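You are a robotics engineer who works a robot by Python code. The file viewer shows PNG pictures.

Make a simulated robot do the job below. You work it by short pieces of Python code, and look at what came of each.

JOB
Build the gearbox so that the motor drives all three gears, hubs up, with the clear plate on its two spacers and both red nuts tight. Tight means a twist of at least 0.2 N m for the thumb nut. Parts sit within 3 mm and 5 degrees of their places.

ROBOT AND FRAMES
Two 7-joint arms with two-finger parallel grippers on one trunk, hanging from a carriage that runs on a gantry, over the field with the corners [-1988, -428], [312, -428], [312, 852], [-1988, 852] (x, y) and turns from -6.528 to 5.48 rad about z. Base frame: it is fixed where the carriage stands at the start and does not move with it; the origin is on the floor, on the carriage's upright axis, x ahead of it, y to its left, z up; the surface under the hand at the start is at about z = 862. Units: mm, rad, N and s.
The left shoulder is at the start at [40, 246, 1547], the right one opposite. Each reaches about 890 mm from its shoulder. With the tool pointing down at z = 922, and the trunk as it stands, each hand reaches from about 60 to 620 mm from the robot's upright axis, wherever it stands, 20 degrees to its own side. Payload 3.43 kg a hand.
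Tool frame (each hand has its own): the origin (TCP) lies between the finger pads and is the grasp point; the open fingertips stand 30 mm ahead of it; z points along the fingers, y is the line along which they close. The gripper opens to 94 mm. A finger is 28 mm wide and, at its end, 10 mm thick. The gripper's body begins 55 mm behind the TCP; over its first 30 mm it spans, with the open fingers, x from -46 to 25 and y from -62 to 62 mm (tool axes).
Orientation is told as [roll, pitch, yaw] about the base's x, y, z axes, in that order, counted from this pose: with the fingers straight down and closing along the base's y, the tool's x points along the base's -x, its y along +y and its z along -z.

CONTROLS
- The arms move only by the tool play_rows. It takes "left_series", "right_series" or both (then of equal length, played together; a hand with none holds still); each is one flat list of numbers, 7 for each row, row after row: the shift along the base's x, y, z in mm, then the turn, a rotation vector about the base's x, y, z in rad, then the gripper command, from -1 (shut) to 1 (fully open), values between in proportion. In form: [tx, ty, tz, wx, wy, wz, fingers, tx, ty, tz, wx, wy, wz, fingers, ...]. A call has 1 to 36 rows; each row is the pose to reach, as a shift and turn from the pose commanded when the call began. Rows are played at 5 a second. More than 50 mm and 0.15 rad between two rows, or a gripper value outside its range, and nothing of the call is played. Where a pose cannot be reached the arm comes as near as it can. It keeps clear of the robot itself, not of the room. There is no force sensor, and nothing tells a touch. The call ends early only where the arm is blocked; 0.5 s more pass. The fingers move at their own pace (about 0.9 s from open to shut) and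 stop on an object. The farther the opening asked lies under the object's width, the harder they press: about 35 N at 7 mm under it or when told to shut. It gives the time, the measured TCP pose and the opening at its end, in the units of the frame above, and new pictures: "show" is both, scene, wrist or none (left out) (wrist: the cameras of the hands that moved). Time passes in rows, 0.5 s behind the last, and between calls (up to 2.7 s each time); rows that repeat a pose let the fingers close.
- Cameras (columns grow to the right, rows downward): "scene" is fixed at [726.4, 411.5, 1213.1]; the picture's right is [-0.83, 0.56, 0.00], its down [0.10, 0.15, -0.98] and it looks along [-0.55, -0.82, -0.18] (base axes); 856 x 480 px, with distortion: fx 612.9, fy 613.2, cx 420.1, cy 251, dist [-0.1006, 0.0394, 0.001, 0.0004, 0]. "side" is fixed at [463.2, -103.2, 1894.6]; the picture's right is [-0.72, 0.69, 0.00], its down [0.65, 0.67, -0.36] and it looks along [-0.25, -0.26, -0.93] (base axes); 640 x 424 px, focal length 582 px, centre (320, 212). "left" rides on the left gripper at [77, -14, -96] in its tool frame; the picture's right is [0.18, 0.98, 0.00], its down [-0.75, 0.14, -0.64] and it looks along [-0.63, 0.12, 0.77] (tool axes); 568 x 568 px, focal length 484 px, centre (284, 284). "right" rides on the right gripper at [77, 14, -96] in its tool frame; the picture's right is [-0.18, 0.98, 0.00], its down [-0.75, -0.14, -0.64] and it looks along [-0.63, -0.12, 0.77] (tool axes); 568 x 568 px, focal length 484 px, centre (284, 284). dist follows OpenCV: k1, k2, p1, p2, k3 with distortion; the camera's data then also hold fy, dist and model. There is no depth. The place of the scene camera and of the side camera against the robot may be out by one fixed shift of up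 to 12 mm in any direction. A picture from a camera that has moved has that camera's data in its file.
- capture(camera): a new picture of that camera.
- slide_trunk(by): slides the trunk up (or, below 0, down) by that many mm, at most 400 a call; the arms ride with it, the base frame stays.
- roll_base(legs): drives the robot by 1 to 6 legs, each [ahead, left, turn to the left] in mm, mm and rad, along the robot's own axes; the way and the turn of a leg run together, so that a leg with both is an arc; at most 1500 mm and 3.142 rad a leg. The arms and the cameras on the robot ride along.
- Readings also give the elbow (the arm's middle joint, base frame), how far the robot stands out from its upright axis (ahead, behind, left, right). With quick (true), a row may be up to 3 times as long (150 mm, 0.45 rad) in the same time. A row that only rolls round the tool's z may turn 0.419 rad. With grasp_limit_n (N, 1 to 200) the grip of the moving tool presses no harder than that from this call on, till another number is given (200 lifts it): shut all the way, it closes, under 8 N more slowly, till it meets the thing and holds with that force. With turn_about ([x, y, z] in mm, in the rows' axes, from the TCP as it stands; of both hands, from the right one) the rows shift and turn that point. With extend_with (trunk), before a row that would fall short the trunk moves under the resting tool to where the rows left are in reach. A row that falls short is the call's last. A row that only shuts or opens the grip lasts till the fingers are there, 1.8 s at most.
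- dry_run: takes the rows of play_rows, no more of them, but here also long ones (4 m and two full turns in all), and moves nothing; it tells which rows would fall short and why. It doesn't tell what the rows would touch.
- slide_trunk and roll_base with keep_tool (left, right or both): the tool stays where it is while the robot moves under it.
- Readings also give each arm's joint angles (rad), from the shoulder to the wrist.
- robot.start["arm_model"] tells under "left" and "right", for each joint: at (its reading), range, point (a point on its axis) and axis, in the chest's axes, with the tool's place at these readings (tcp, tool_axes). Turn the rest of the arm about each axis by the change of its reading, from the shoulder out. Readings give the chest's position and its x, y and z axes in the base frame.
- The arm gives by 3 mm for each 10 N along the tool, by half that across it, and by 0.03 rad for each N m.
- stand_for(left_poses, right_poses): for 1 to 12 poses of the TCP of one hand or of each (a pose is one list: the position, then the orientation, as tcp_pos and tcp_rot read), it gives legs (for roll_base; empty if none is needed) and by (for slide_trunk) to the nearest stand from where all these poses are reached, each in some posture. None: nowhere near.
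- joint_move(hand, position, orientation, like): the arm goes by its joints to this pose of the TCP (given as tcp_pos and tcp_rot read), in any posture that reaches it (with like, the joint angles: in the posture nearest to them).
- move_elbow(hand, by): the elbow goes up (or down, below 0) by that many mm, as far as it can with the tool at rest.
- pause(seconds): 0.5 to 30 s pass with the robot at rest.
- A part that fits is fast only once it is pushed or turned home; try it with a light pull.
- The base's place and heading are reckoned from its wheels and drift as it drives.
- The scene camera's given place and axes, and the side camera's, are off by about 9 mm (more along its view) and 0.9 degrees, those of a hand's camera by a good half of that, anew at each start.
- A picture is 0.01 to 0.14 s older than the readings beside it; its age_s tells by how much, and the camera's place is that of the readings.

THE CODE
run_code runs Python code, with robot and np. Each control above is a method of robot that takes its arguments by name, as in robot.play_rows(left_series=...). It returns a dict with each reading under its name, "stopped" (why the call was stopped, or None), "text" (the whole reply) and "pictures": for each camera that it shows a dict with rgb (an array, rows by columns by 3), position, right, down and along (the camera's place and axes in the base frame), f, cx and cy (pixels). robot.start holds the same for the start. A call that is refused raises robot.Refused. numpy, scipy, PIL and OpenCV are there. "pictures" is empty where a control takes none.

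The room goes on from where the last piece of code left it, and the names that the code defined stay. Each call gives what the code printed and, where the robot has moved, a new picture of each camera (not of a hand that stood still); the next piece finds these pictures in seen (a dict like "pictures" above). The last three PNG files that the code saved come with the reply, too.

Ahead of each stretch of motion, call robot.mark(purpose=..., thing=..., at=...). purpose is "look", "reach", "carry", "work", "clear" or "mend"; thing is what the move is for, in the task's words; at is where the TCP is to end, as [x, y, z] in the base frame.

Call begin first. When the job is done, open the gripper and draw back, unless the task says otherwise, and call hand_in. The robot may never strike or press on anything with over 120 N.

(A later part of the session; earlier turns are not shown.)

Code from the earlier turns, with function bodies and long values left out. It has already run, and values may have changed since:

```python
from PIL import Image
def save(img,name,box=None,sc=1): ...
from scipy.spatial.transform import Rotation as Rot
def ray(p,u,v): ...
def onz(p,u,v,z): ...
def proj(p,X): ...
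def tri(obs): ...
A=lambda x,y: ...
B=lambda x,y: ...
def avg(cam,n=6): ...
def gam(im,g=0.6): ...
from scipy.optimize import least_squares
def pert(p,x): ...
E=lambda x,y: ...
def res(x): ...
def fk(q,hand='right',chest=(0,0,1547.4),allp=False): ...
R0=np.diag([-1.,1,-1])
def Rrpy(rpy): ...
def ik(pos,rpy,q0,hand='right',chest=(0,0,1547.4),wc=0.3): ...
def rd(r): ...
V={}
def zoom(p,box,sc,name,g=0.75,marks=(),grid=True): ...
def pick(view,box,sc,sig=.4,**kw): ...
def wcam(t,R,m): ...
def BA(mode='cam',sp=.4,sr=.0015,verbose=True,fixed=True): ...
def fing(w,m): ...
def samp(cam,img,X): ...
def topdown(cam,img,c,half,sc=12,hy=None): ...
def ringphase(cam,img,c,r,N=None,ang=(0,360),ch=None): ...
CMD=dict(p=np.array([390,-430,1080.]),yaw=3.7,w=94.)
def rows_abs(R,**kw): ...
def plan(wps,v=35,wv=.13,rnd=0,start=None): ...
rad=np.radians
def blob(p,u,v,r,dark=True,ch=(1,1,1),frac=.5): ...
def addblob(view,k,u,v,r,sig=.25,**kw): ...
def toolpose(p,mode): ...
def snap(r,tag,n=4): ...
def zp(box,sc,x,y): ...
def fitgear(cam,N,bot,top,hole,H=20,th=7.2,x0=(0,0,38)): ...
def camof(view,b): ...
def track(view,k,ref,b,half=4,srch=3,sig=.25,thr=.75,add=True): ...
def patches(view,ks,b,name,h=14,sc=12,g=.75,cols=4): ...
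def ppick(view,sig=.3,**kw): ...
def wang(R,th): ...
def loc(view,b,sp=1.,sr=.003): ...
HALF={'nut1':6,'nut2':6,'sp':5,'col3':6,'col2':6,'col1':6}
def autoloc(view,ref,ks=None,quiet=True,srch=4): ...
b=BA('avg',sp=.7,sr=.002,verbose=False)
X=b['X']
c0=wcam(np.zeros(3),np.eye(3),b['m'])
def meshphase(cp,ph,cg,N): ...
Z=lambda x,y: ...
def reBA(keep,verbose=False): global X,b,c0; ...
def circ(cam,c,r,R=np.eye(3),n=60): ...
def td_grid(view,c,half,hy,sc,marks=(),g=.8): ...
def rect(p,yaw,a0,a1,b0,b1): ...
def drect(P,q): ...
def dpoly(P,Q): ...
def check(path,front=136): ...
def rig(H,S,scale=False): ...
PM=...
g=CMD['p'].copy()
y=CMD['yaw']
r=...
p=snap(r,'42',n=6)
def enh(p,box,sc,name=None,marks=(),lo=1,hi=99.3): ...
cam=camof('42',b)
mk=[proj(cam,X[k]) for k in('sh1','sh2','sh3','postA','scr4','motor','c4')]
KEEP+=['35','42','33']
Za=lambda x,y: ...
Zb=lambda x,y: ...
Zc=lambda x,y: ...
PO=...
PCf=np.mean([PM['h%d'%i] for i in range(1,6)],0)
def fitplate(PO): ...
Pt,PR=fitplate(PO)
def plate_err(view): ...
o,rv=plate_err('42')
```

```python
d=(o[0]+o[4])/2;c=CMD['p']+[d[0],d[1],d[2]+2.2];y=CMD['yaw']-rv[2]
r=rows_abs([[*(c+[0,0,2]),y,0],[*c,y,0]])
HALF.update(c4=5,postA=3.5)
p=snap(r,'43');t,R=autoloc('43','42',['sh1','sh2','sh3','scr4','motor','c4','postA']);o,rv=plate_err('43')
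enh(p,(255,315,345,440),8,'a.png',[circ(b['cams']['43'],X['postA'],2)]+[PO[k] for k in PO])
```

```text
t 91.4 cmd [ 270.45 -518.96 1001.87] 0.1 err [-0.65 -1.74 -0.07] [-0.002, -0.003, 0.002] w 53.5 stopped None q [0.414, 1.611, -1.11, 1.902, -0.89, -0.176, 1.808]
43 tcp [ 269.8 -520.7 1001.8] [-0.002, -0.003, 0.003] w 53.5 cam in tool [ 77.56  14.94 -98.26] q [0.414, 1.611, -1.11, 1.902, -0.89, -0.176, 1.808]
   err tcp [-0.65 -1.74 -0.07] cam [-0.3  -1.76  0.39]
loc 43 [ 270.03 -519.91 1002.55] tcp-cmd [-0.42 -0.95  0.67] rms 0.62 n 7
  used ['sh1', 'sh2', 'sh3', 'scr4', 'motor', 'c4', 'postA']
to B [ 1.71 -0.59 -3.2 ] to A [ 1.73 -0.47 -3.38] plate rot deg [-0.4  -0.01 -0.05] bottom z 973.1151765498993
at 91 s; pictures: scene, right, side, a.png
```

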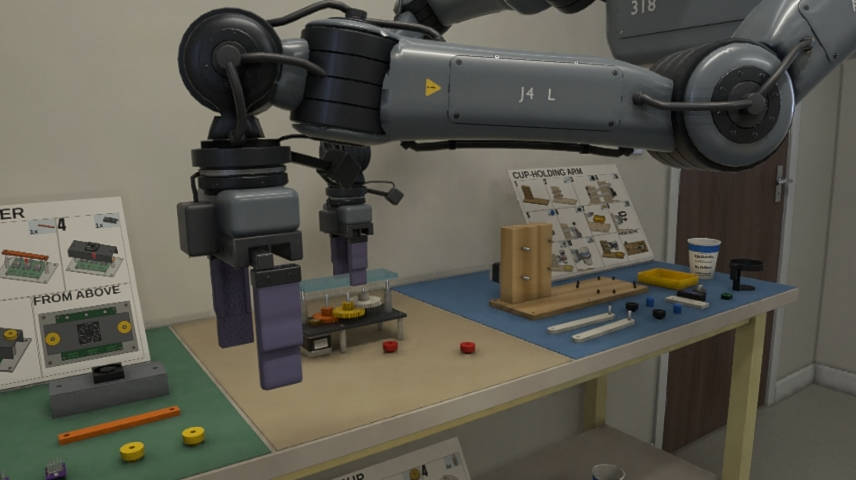

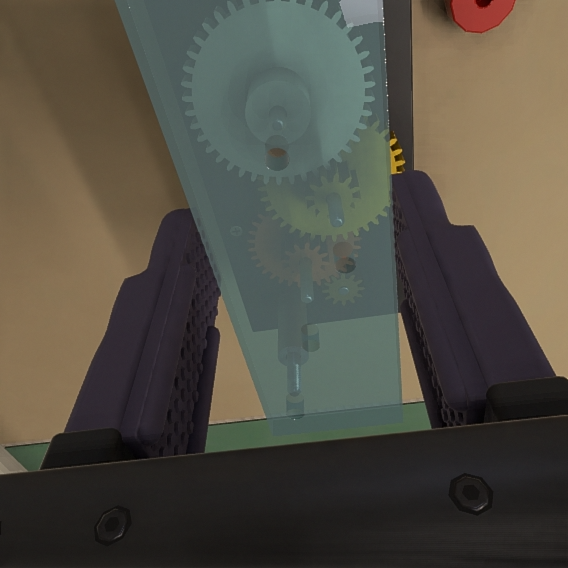

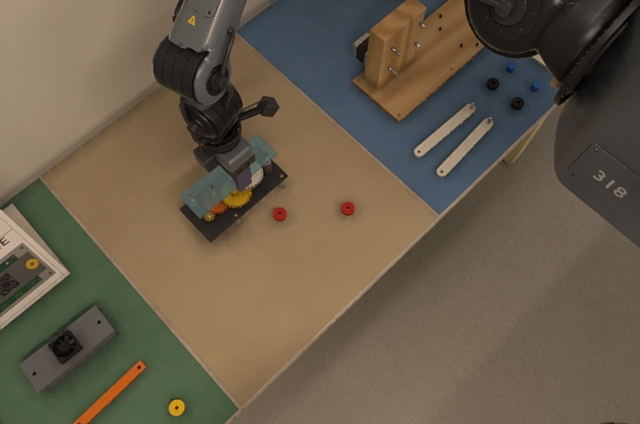

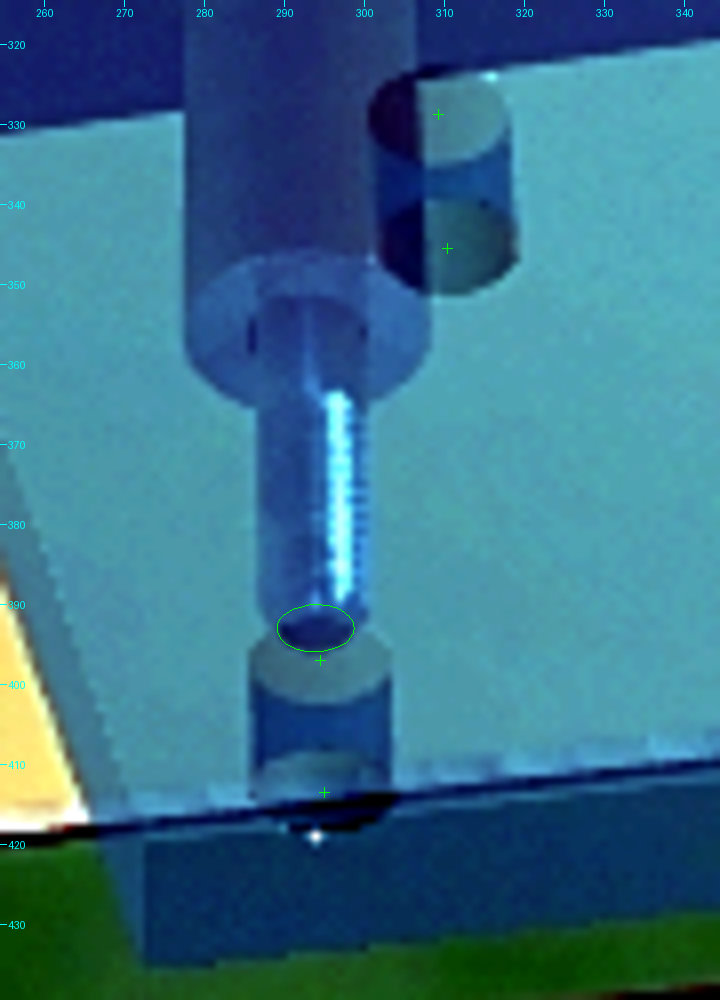

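```python
d=(o[0]+o[4])/2;c=CMD['p']+[d[0]*.75,d[1]*.75,-1.6];y=CMD['yaw']-rv[2]
r=rows_abs([[*c,y,0]])
p=snap(r,'44');t,R=autoloc('44','43',['sh1','sh2','sh3','scr4','motor','c4']);o,rv=plate_err('44')
d=(o[0]+o[4])/2
if np.abs(d[:2]).max()<1.2:
    c=CMD['p']+[d[0]*.6,d[1]*.6,0]
    r=rows_abs([[*(c-[0,0,k]),y,0] for k in(1,2.5,4.5,7)])
    p=snap(r,'45');t,R=autoloc('45','44');o,rv=plate_err('45')
enh(p,(255,315,345,440),8,'a.png',[circ(camof(p['tag'],b),X['postA'],2)]+[PO[k] for k in PO])
```

```text
t 92.0 cmd [ 271.73 -519.36 1000.27] 0.1 err [-1.03 -2.04  0.43] [-0.002, -0.003, 0.001] w 53.5 stopped None q [0.414, 1.607, -1.11, 1.895, -0.892, -0.176, 1.805]
44 tcp [ 270.7 -521.4 1000.7] [-0.002, -0.003, 0.003] w 53.5 cam in tool [ 76.05  16.73 -98.46] q [0.414, 1.607, -1.11, 1.895, -0.892, -0.176, 1.805]
   err tcp [-1.03 -2.04  0.43] cam [ 0.81 -0.26  1.09]
loc 44 [ 270.52 -520.75 1001.7 ] tcp-cmd [-1.21 -1.39  1.43] rms 0.36 n 6
  used ['sh1', 'sh2', 'sh3', 'scr4', 'motor', 'c4']
to B [ 1.24  0.32 -2.37] to A [ 1.23  0.31 -2.52] plate rot deg [-0.42  0.01  0.  ] bottom z 972.267387759268
at 92 s; pictures: scene, side, a.png
```

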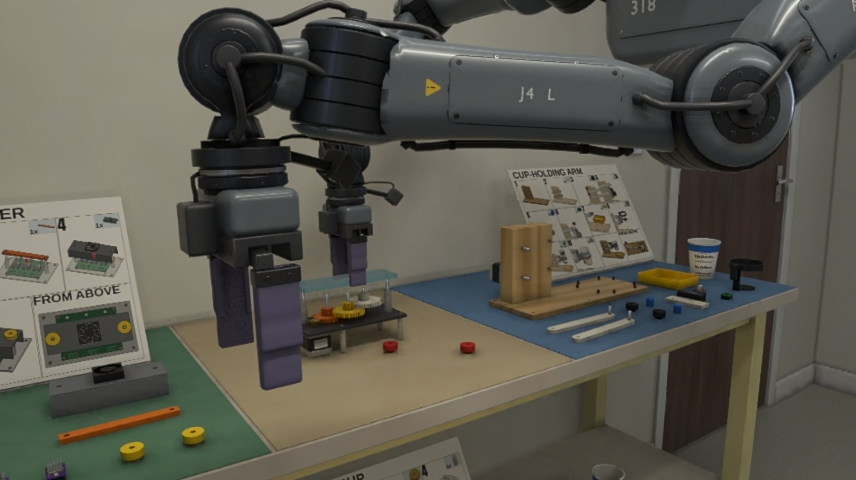

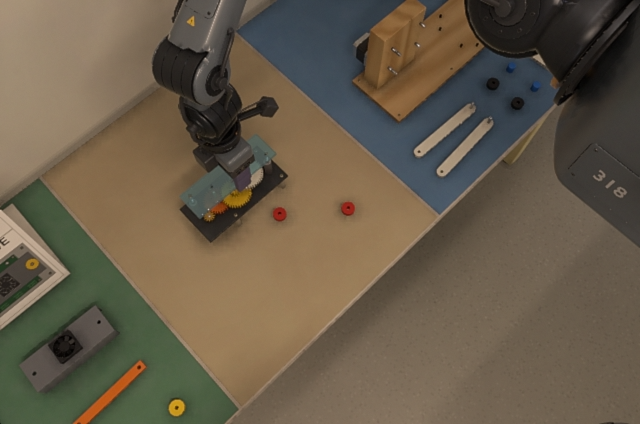

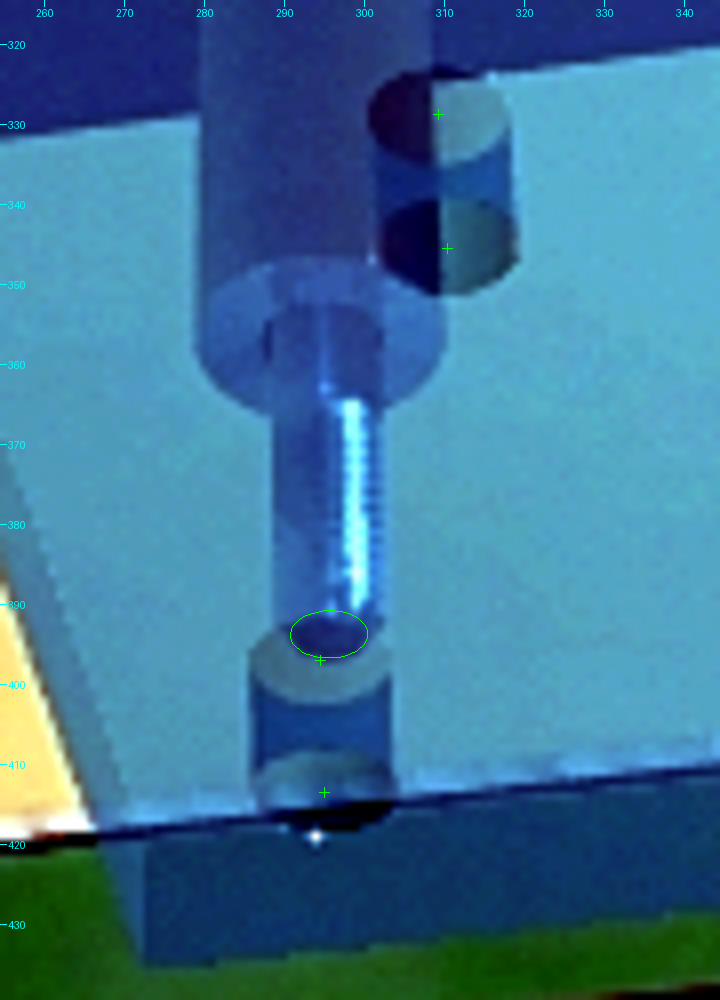

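```python
c=CMD['p']+[1.05,.25,0]
r=rows_abs([[*(c-[0,0,k]),y,0] for k in(.5,2,4,6,8)])
p=snap(r,'45');t,R=autoloc('45','44');o,rv=plate_err('45')
enh(p,(255,315,345,440),8,'a.png',[circ(camof(p['tag'],b),X['postA'],2)]+[PO[k] for k in PO])
```

```text
t 93.8 cmd [ 272.78 -519.11  992.27] 0.1 err [-0.28 -0.89  1.63] [-0.002, 0.0, -0.001] w 53.5 stopped None q [0.41, 1.583, -1.11, 1.873, -0.892, -0.183, 1.798]
45 tcp [ 272.5 -520.   993.9] [-0.002, 0.0, 0.001] w 53.5 cam in tool [ 77.58  16.29 -96.13] q [0.41, 1.583, -1.11, 1.873, -0.892, -0.183, 1.798]
   err tcp [-0.28 -0.89  1.63] cam [-0.11  0.59 -0.19]
loc 45 [ 271.65 -520.04  993.17] tcp-cmd [-1.14 -0.93  0.89] rms 0.41 n 4
  used ['sh1', 'sh2', 'scr4', 'motor']
to B [ 0.18 -0.46  5.96] to A [ 0.19 -0.4   6.25] plate rot deg [-0.34  0.16 -0.03] bottom z 963.7162080816433
at 94 s; pictures: scene, right, side, a.png
```

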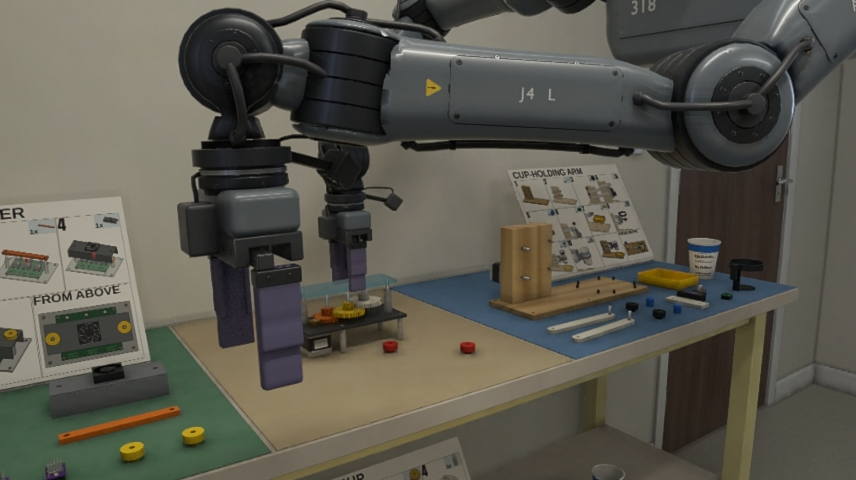

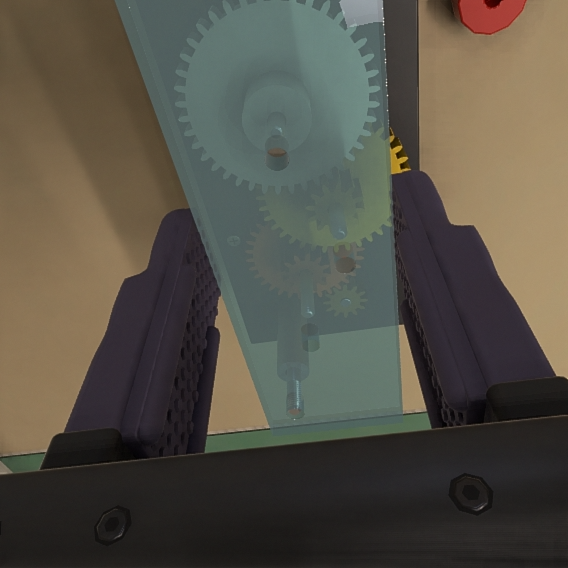

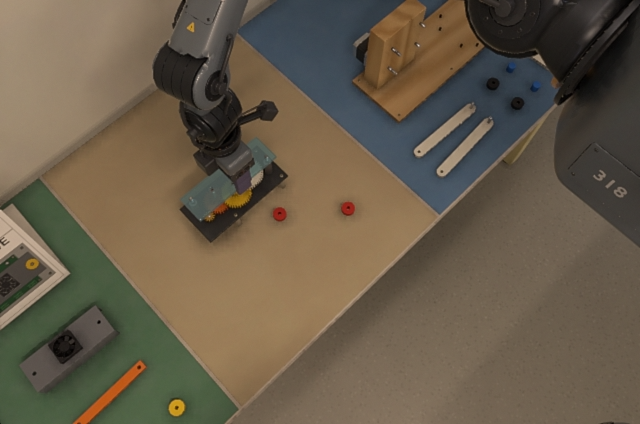

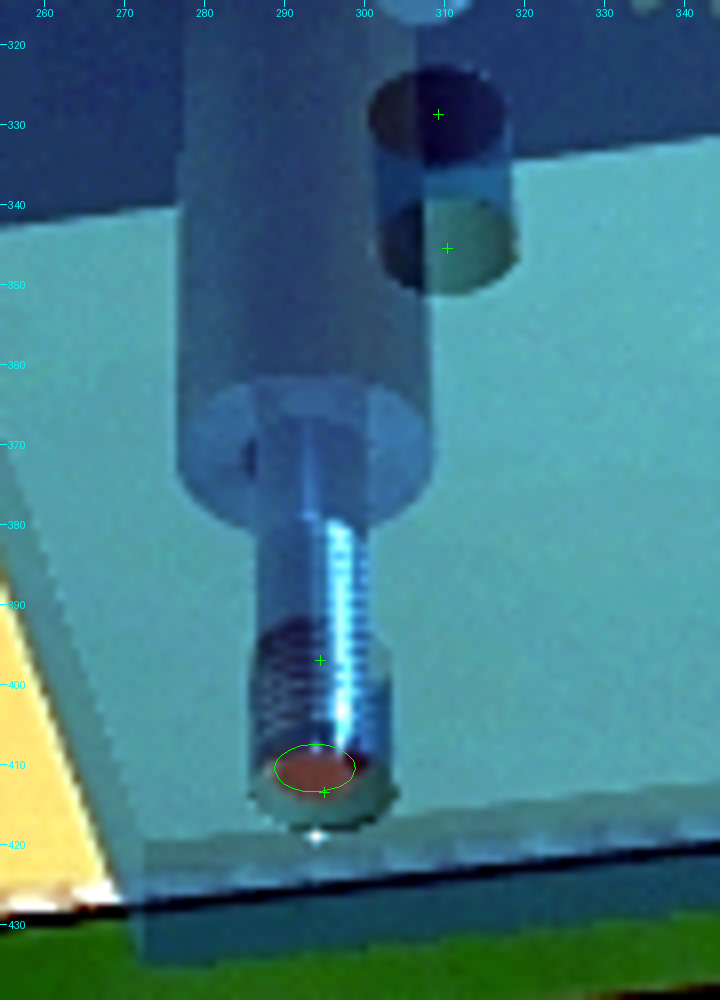

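```python
c=CMD['p']+[.15,-.35,0]
r=rows_abs([[*(c-[0,0,k]),y,0] for k in(3,6,8.5,11,13,13.7)])
p=snap(r,'46');t,R=autoloc('46','45',['scr4','motor']);o,rv=plate_err('46')
enh(p,(215,120,385,440),4,'a.png',[PO[k] for k in PO])
sc46=avg('scene');zoom(sc46,(290,265,420,345),10,'b.png',.7)
```

```text
t 95.1 cmd [ 272.93 -519.46  978.57] 0.1 err [-0.93 -0.24  1.53] [-0.002, 0.0, -0.0] w 53.5 stopped None q [0.398, 1.557, -1.119, 1.843, -0.873, -0.194, 1.782]
46 tcp [ 272.  -519.7  980.1] [-0.002, 0.0, 0.002] w 53.5 cam in tool [ 77.27  13.76 -98.33] q [0.398, 1.557, -1.119, 1.843, -0.873, -0.194, 1.782]
   err tcp [-0.93 -0.24  1.53] cam [-0.51 -1.43  1.88]
loc 46 [ 271.59 -520.08  980.72] tcp-cmd [-1.34 -0.63  2.14] rms 0.11 n 2
  used ['scr4', 'motor']
to B [ 0.32 -0.3  18.27] to A [ 0.3  -0.41 18.87] plate rot deg [-0.42  0.3   0.04] bottom z 951.2480155364632
at 95 s; pictures: scene, right, side, a.png, b.png
```

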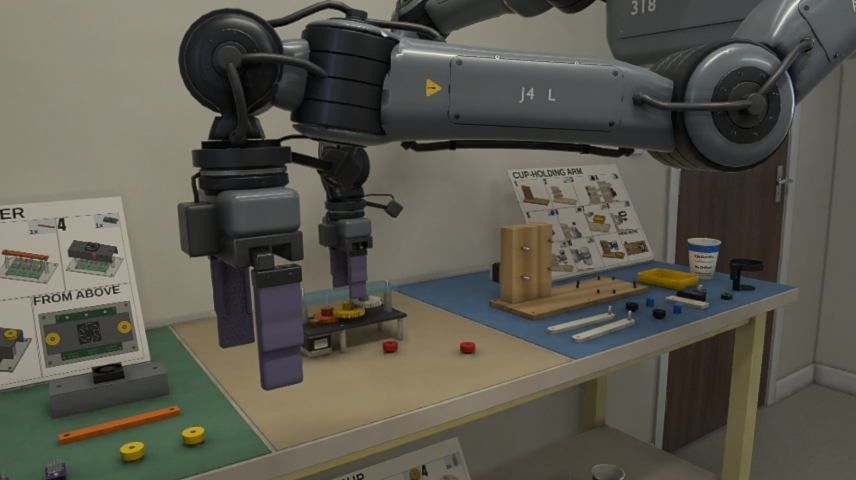

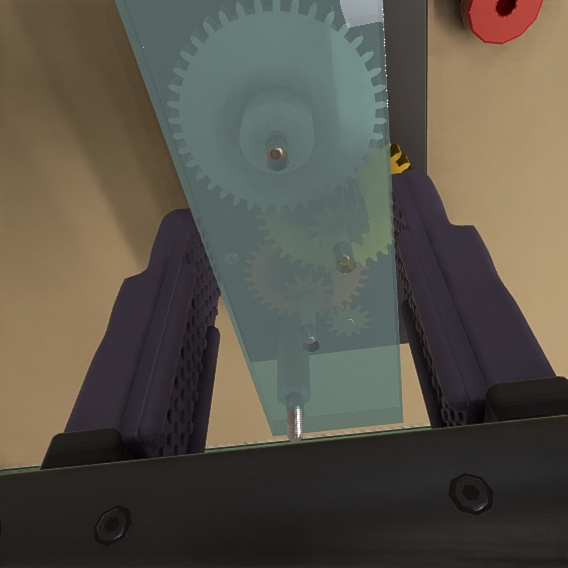

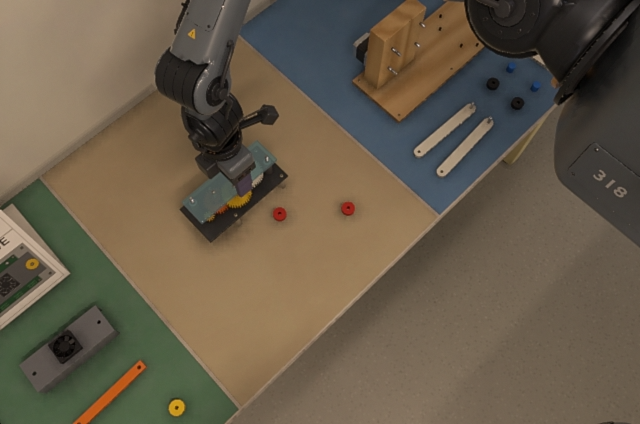

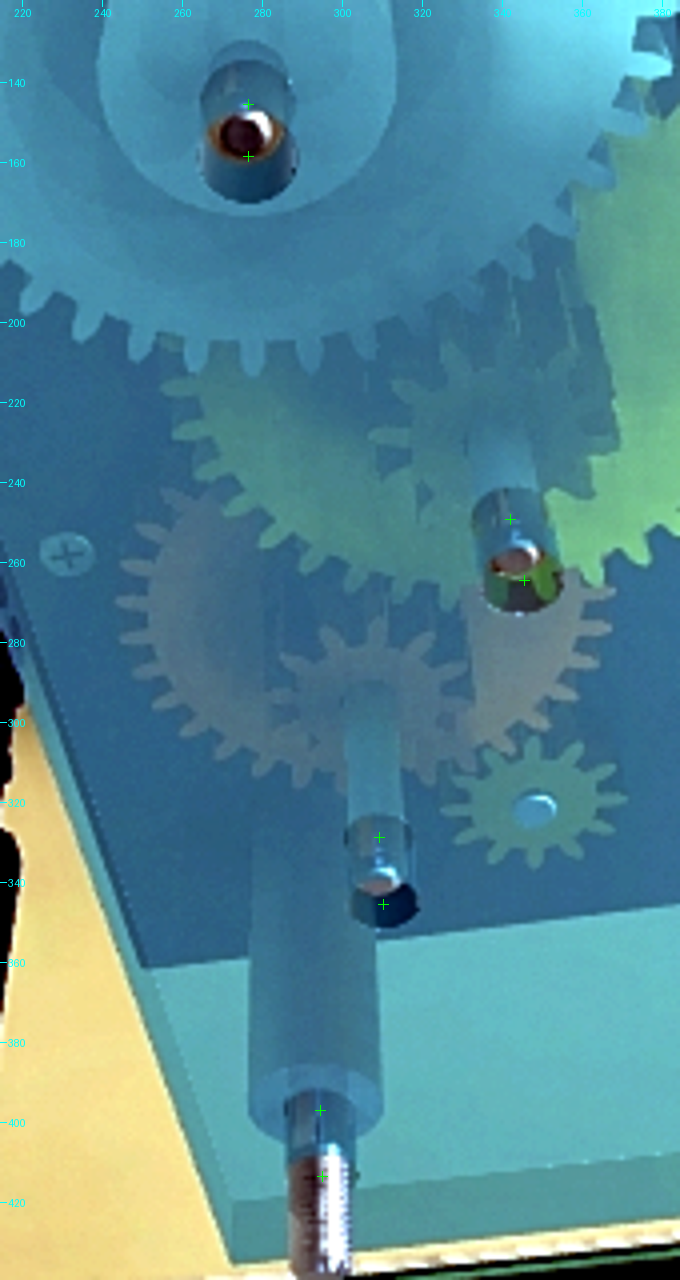

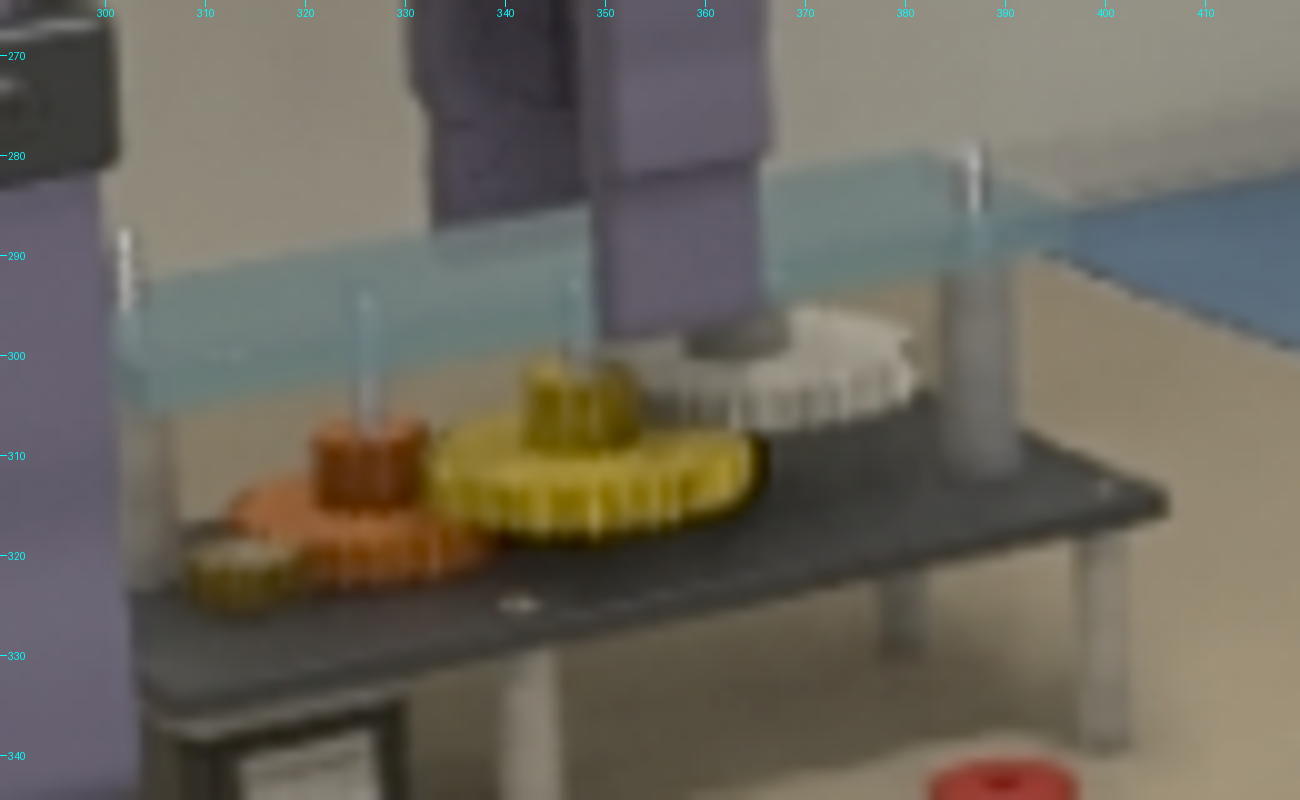

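```python
loc('22',b,2);loc('28',b,2)
def nutfit(view,c,z):
    cam=b['cams'][view];a=np.radians(np.arange(0,360,1.));rr=np.arange(9,16,.05)
    P=np.stack([c[0]+rr[None]*np.cos(a)[:,None],c[1]+rr[None]*np.sin(a)[:,None],np.zeros((360,len(rr)))+z],-1)
    v=samp(cam,V[view]['rgb'],P);top=np.median(v[:,:10].reshape(-1,3),0);dist=np.linalg.norm(v-top,axis=-1)
    e=np.array([rr[np.argmax(d_>0.5*np.median(d_[(rr>13.3)&(rr<14)]))] for d_ in dist])
    f=lambda x:x[0]/np.cos(((a-x[1]+np.pi/12)%(np.pi/6))-np.pi/12)+x[2]*np.cos(a)+x[3]*np.sin(a)-e
    o=min((least_squares(f,[12,q,0,0],loss='soft_l1',f_scale=.1) for q in(0,.17,.35)),key=lambda o:o.cost)
    print(view,'apothem %.2f flat normal %.1f'%(o.x[0],np.degrees(o.x[1])%30),'centre',c[:2]+o.x[2:],'med res %.2f'%np.median(np.abs(o.fun)));return o.x
for v,k in[('28','nut1'),('21','nut1'),('22','nut2'),('28','nut2'),('24','nut2')]: nutfit(v,X[k],X[k][2])
save(np.hstack([topdown(b['cams']['28'],V['28']['rgb'],X['nut1'],22,12),topdown(b['cams']['22'],V['22']['rgb'],X['nut2'],22,12)]),'a.png')
zoom(sc46,(375,332,485,362),14,'b.png',.7)
```

```text
loc 22 [ 199.57 -371.94  948.71] tcp-cmd [ 0.27 -1.44 -1.29] rms 0.14 n 2
loc 28 [ 202.56 -505.16  969.16] tcp-cmd [-0.81 -0.19  0.46] rms 0.52 n 4
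28 apothem 12.26 flat normal 14.3 centre [ 240.   -439.19] med res 0.09
21 apothem 12.35 flat normal 14.1 centre [ 239.96 -439.33] med res 0.08
22 apothem 12.41 flat normal 22.2 centre [ 139.54 -358.19] med res 0.10
28 apothem 12.40 flat normal 22.4 centre [ 139.53 -358.35] med res 0.09
24 apothem 12.43 flat normal 22.3 centre [ 139.4  -358.25] med res 0.08
at 95 s; pictures: a.png, b.png
```

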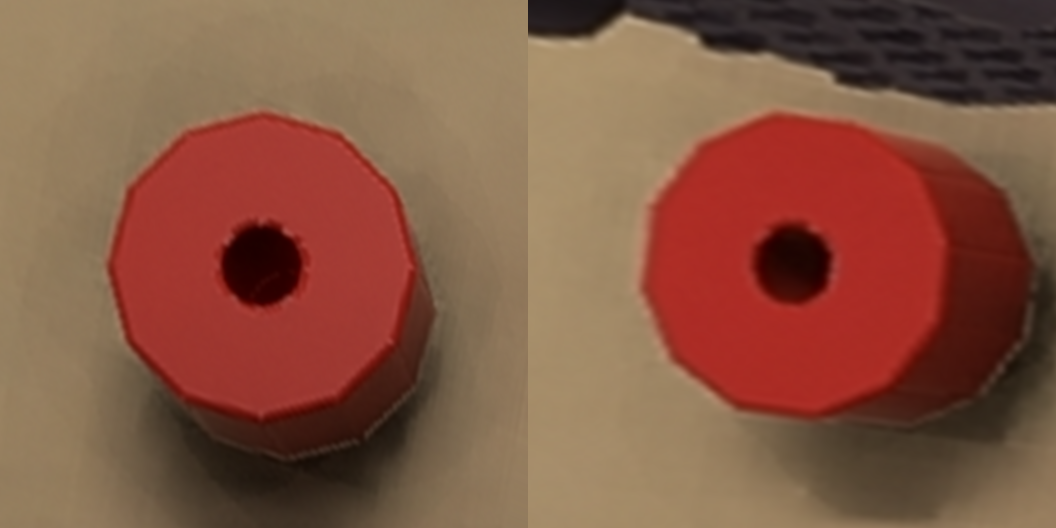

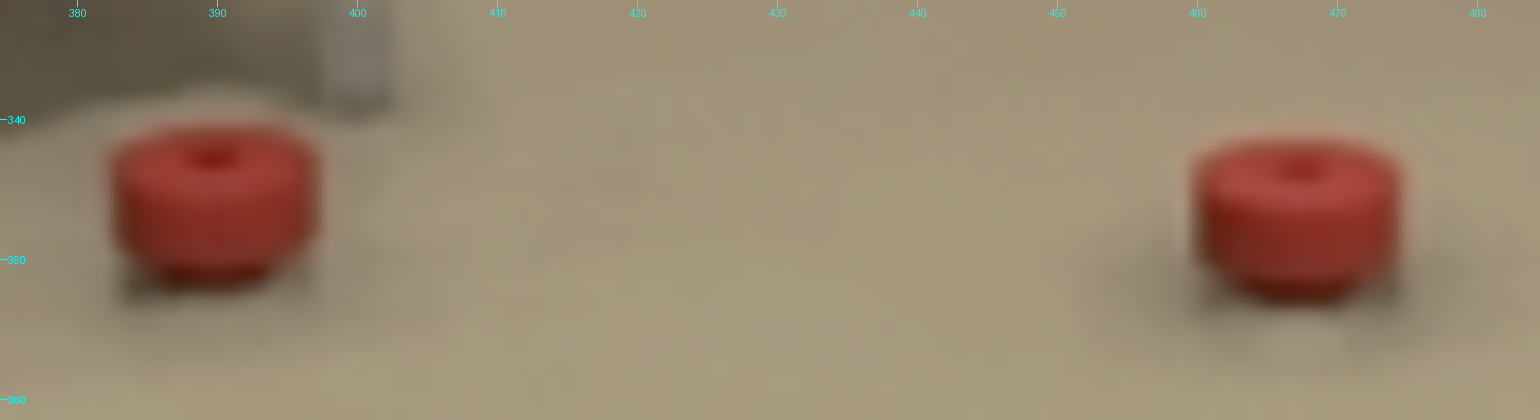

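```python
c=CMD['p'].copy();y=CMD['yaw']
robot.mark(purpose='clear',thing='clear plate',at=[c[0],c[1],1012])
r=rows_abs([[*c,y,64]])
robot.mark(purpose='reach',thing='red nut',at=[240.1,-439.3,897.5])
r=rows_abs(plan([[c[0],c[1],1012,y,64],[255,-480,1020,rad(50),55],[240.1,-438.5,1005,rad(97),45],[240.1,-438.5,965,rad(104.2),42],[240.1,-438.5,930,rad(104.2),42]],rnd=.5,wv=.145))
```

```text
t 96.8 cmd [ 272.93 -519.46  978.57] 0.1 err [ 0.27 -1.24  1.03] [-0.002, 0.0, -0.0] w 63.5 stopped None q [0.396, 1.555, -1.121, 1.841, -0.869, -0.194, 1.78]
t 100.6 cmd [ 240.1 -438.5  930. ] 104.2 err [-0.2 -0.8  0.3] [0.002, 0.002, 0.001] w 41.7 stopped None q [0.37, 1.429, -1.241, 1.941, -0.775, -0.407, 0.059]
at 101 s; pictures: scene, right, side
```

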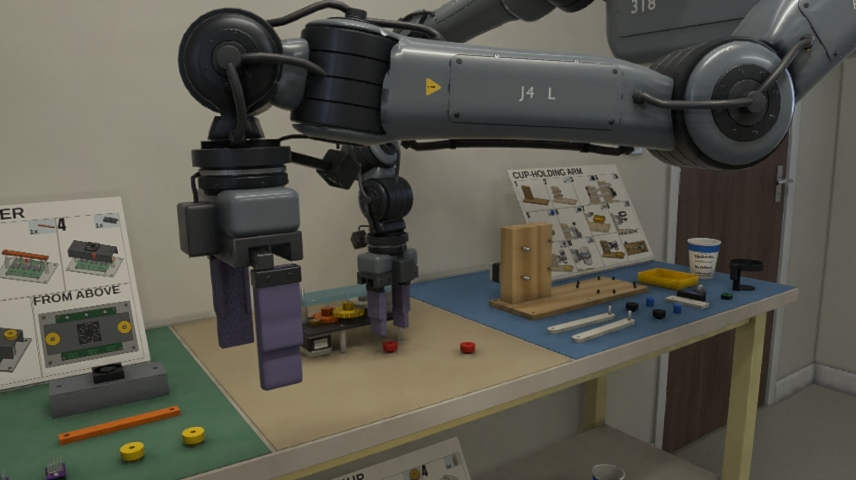

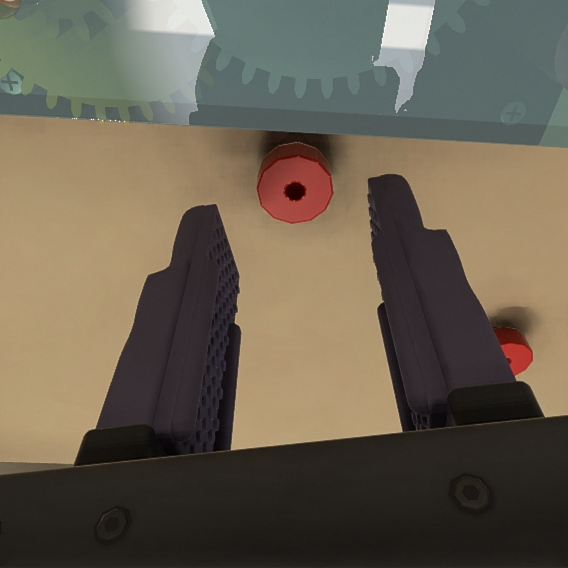

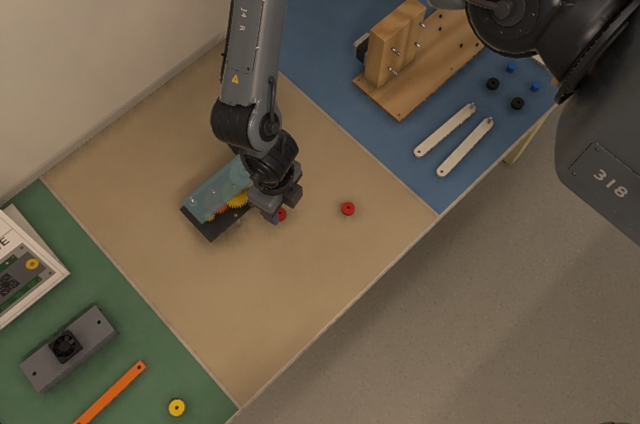

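```python
p=snap(r,'47');cam=camof('47',b);uv=proj(cam,X['nut1']);print(uv)
patches('47',['nut1','scr2','sh2','sh3'],b,'a.png',h=18,sc=10);save(gam(p['rgb'],.8),'b.png',None,2)
```

```text
47 tcp [ 239.9 -439.3  930.3] [0.002, 0.002, 1.82] w 41.7 cam in tool [ 75.32  14.77 -96.92] q [0.37, 1.429, -1.241, 1.941, -0.775, -0.407, 0.059]
   err tcp [-0.2 -0.8  0.3] cam [-0.64 -0.17 -0.42]
[295.11 191.81]
at 101 s; pictures: a.png, b.png
```

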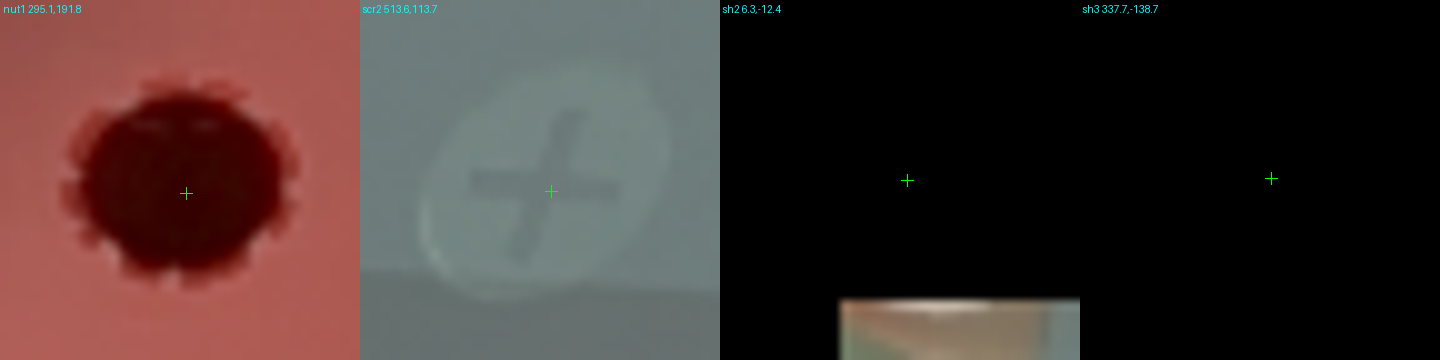

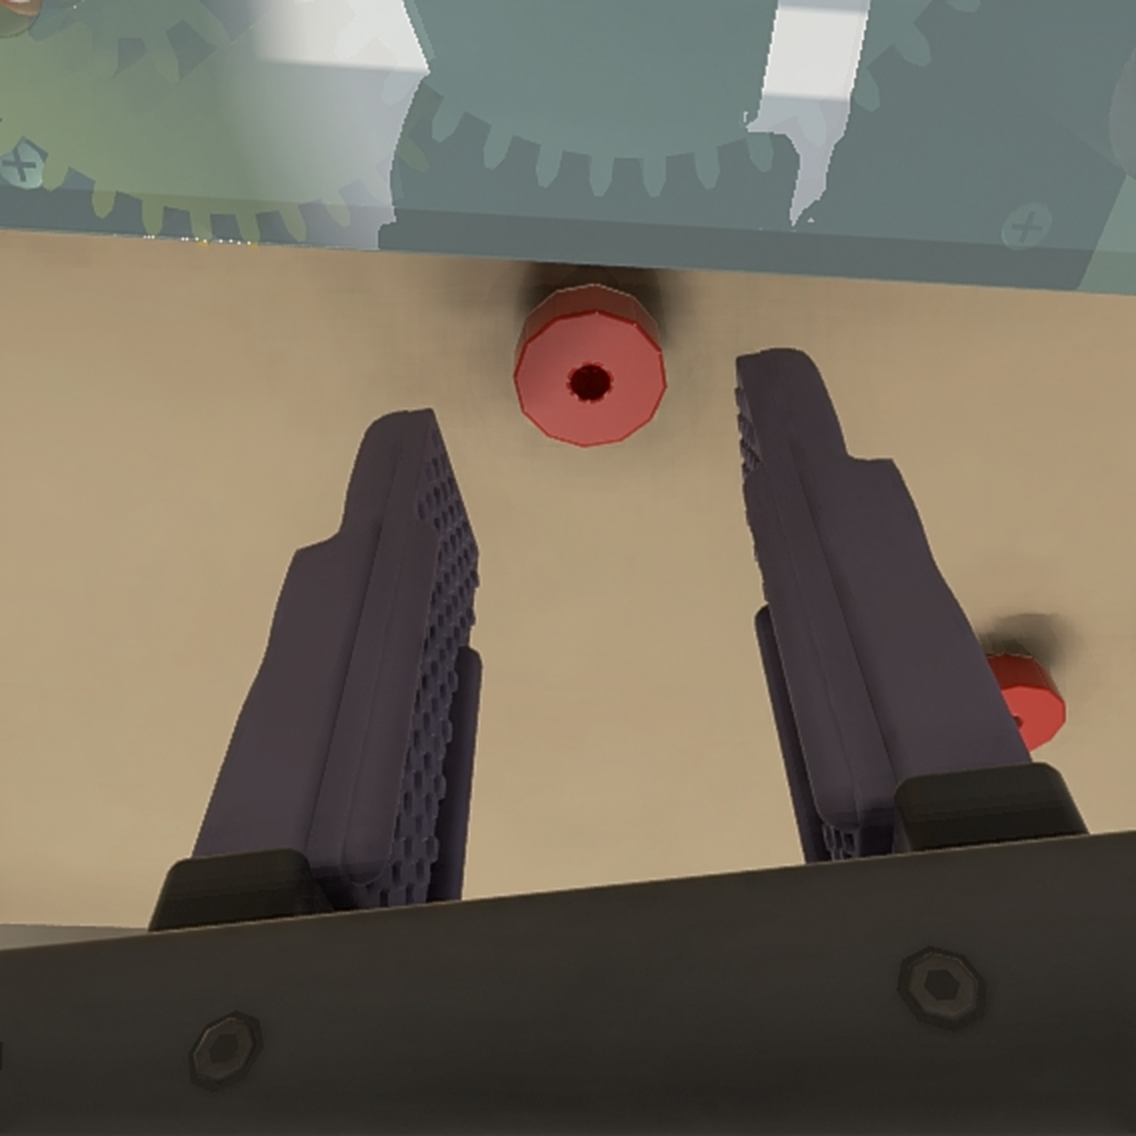

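```python
ppick('47',nut1=(181,183),scr2=(545,186));pick('47',(0,0),2,sig=.7,scr1=(20,164))
t,R=loc('47',b,1.5,.003);d=X['nut1']-t;print(d)
g=CMD['p']+[d[0],d[1],d[2]+19.8];y=CMD['yaw']
r=rows_abs([[g[0],g[1],g[2]+22,y,40],[g[0],g[1],g[2]+7,y,37],[*g,y,34],[*g,y,32],[*g,y,0]])
p=snap(r,'48');zoom(p,(220,160,380,320),7,'a.png',.7)
```

```text
loc 47 [ 239.4  -438.81  930.03] tcp-cmd [-0.7  -0.31  0.03] rms 0.28 n 3
[  0.8   -0.52 -52.76]
t 102.4 cmd [ 240.9  -439.02  897.04] 104.2 err [-2.2  -0.28  1.86] [0.002, 0.002, 0.001] w 23.8 stopped None q [0.344, 1.358, -1.258, 1.847, -0.723, -0.414, 0.009]
48 tcp [ 238.7 -439.3  898.9] [0.002, 0.002, 1.82] w 23.8 cam in tool [ 76.68  13.47 -96.32] q [0.344, 1.358, -1.258, 1.847, -0.723, -0.414, 0.009]
   err tcp [-2.2  -0.28  1.86] cam [-1.  -0.7  0.5]
at 102 s; pictures: scene, right, side, a.png
```

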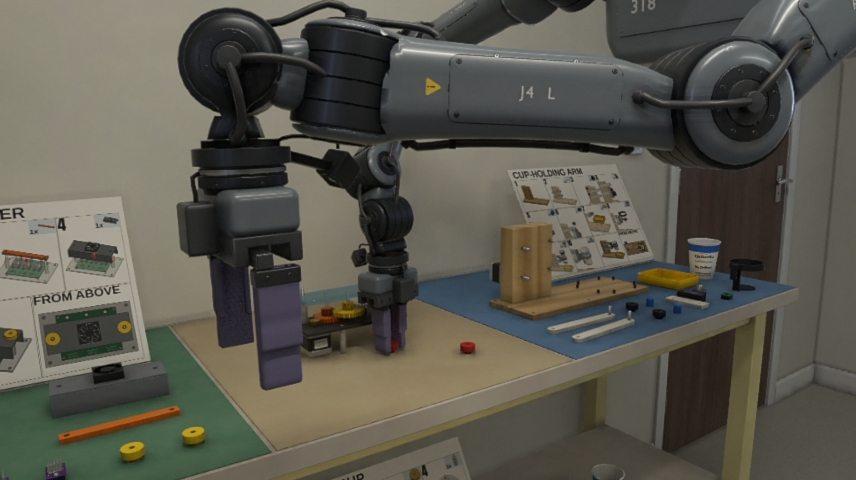

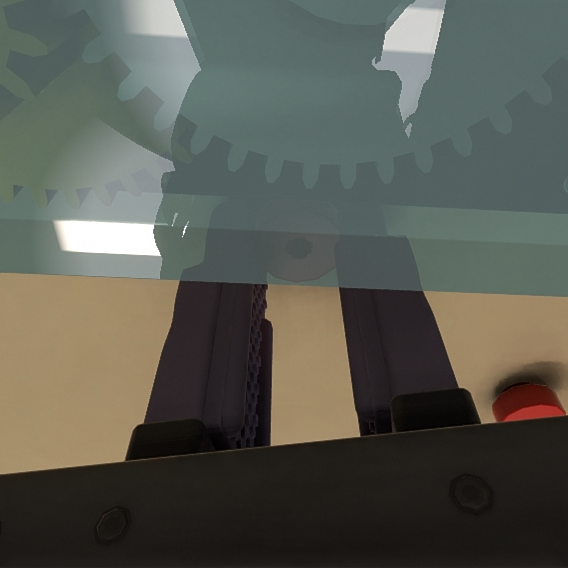

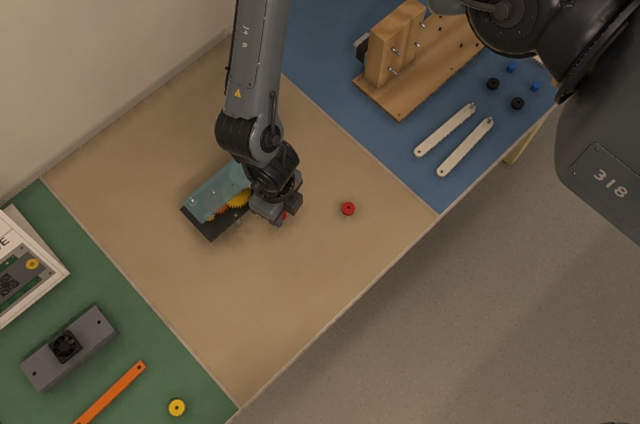

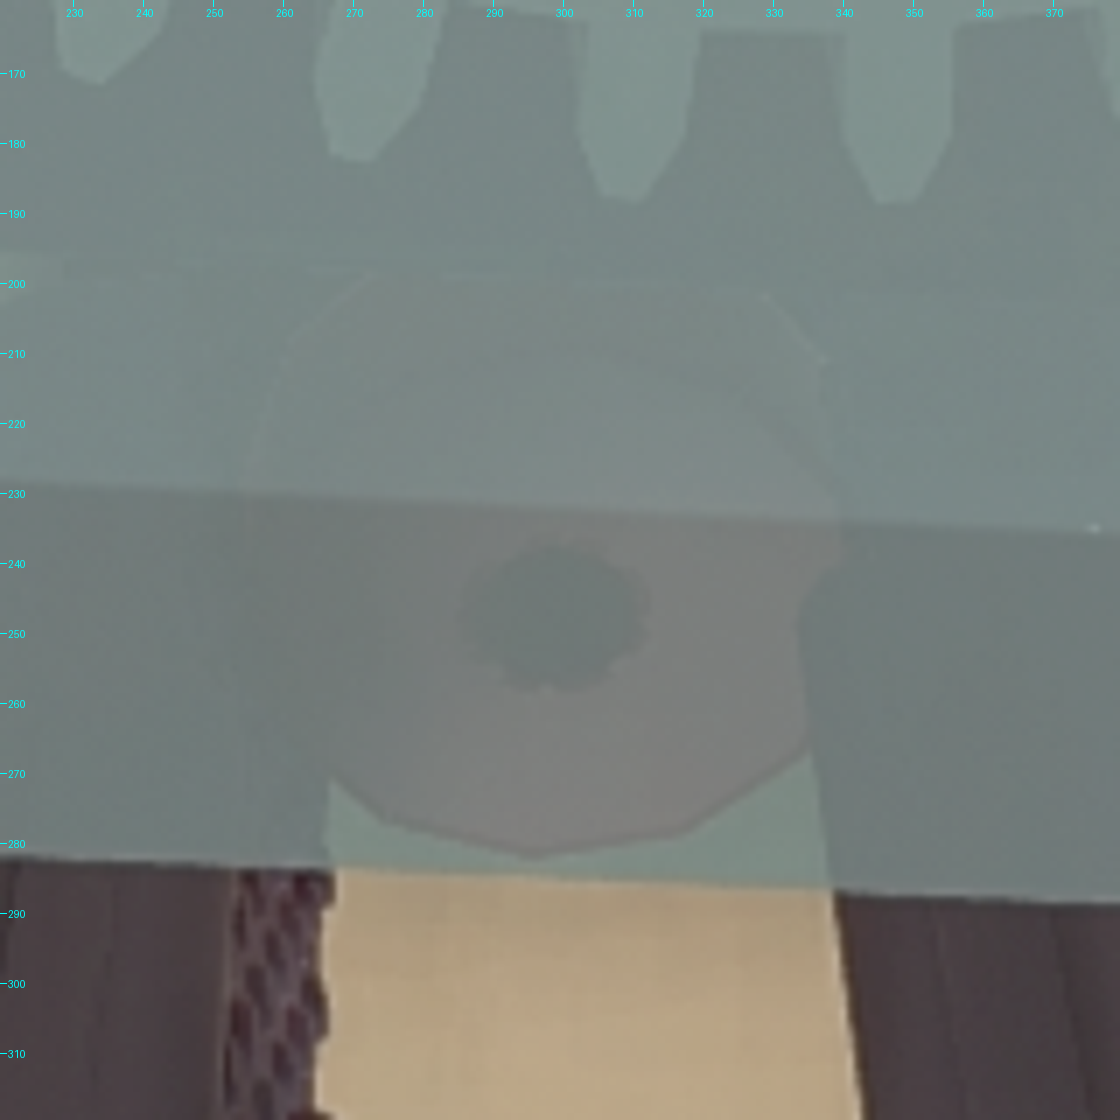

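```python
g=CMD['p'].copy();y=CMD['yaw']
robot.mark(purpose='carry',thing='red nut',at=[351.8,-535.6,1005])
r=rows_abs(plan([[g[0],g[1]+1,960,y+.05,0],[250,-445,1025,rad(135),0],[345,-528,1032,rad(240),0],[351.8,-535,1024,rad(256),0],[351.8,-535,1011,rad(257),0]],rnd=.5,wv=.147))
```

```text
t 107.2 cmd [ 351.8 -535.  1011. ] 257.0 err [-1.2 -1.6  0.8] [-0.001, 0.002, -0.003] w 23.8 stopped None q [0.562, 1.414, -1.007, 1.644, -1.14, -0.162, -2.761]
at 107 s; pictures: scene, right, side
```

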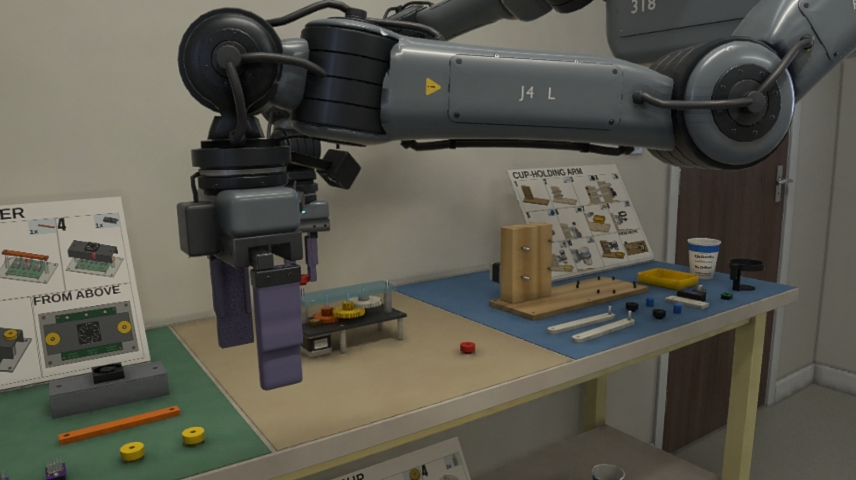

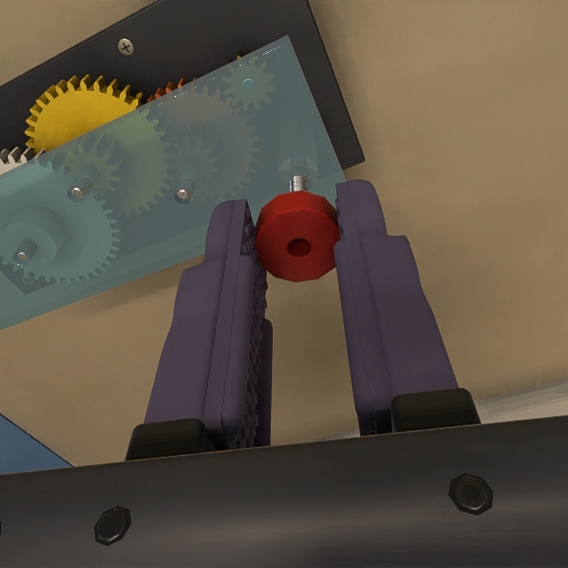

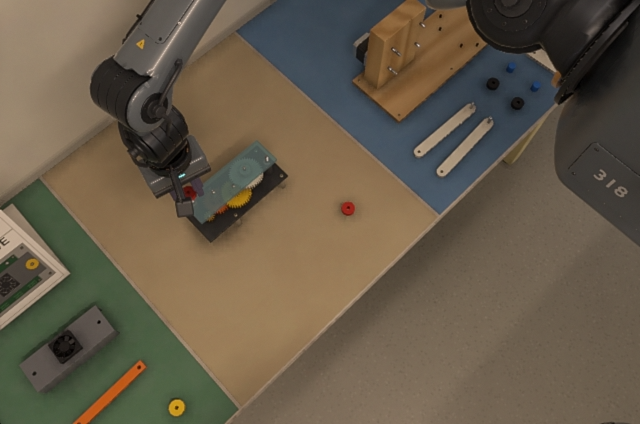

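```python
p=snap(r,'49');zoom(p,(230,150,370,300),8,'a.png',.6)
patches('49',['scr1','motor','c1','scr4','sh1','c4','sh2','pbA'],b,'b.png',h=16,sc=10);save(gam(p['rgb'],.8),'c.png',None,2)
```

```text
49 tcp [ 350.6 -536.6 1011.8] [-0.001, 0.002, -1.801] w 23.8 cam in tool [ 78.25  13.45 -97.86] q [0.562, 1.414, -1.007, 1.644, -1.14, -0.162, -2.761]
   err tcp [-1.2 -1.6  0.8] cam [-0.29 -1.46  0.92]
at 107 s; pictures: a.png, b.png, c.png
```

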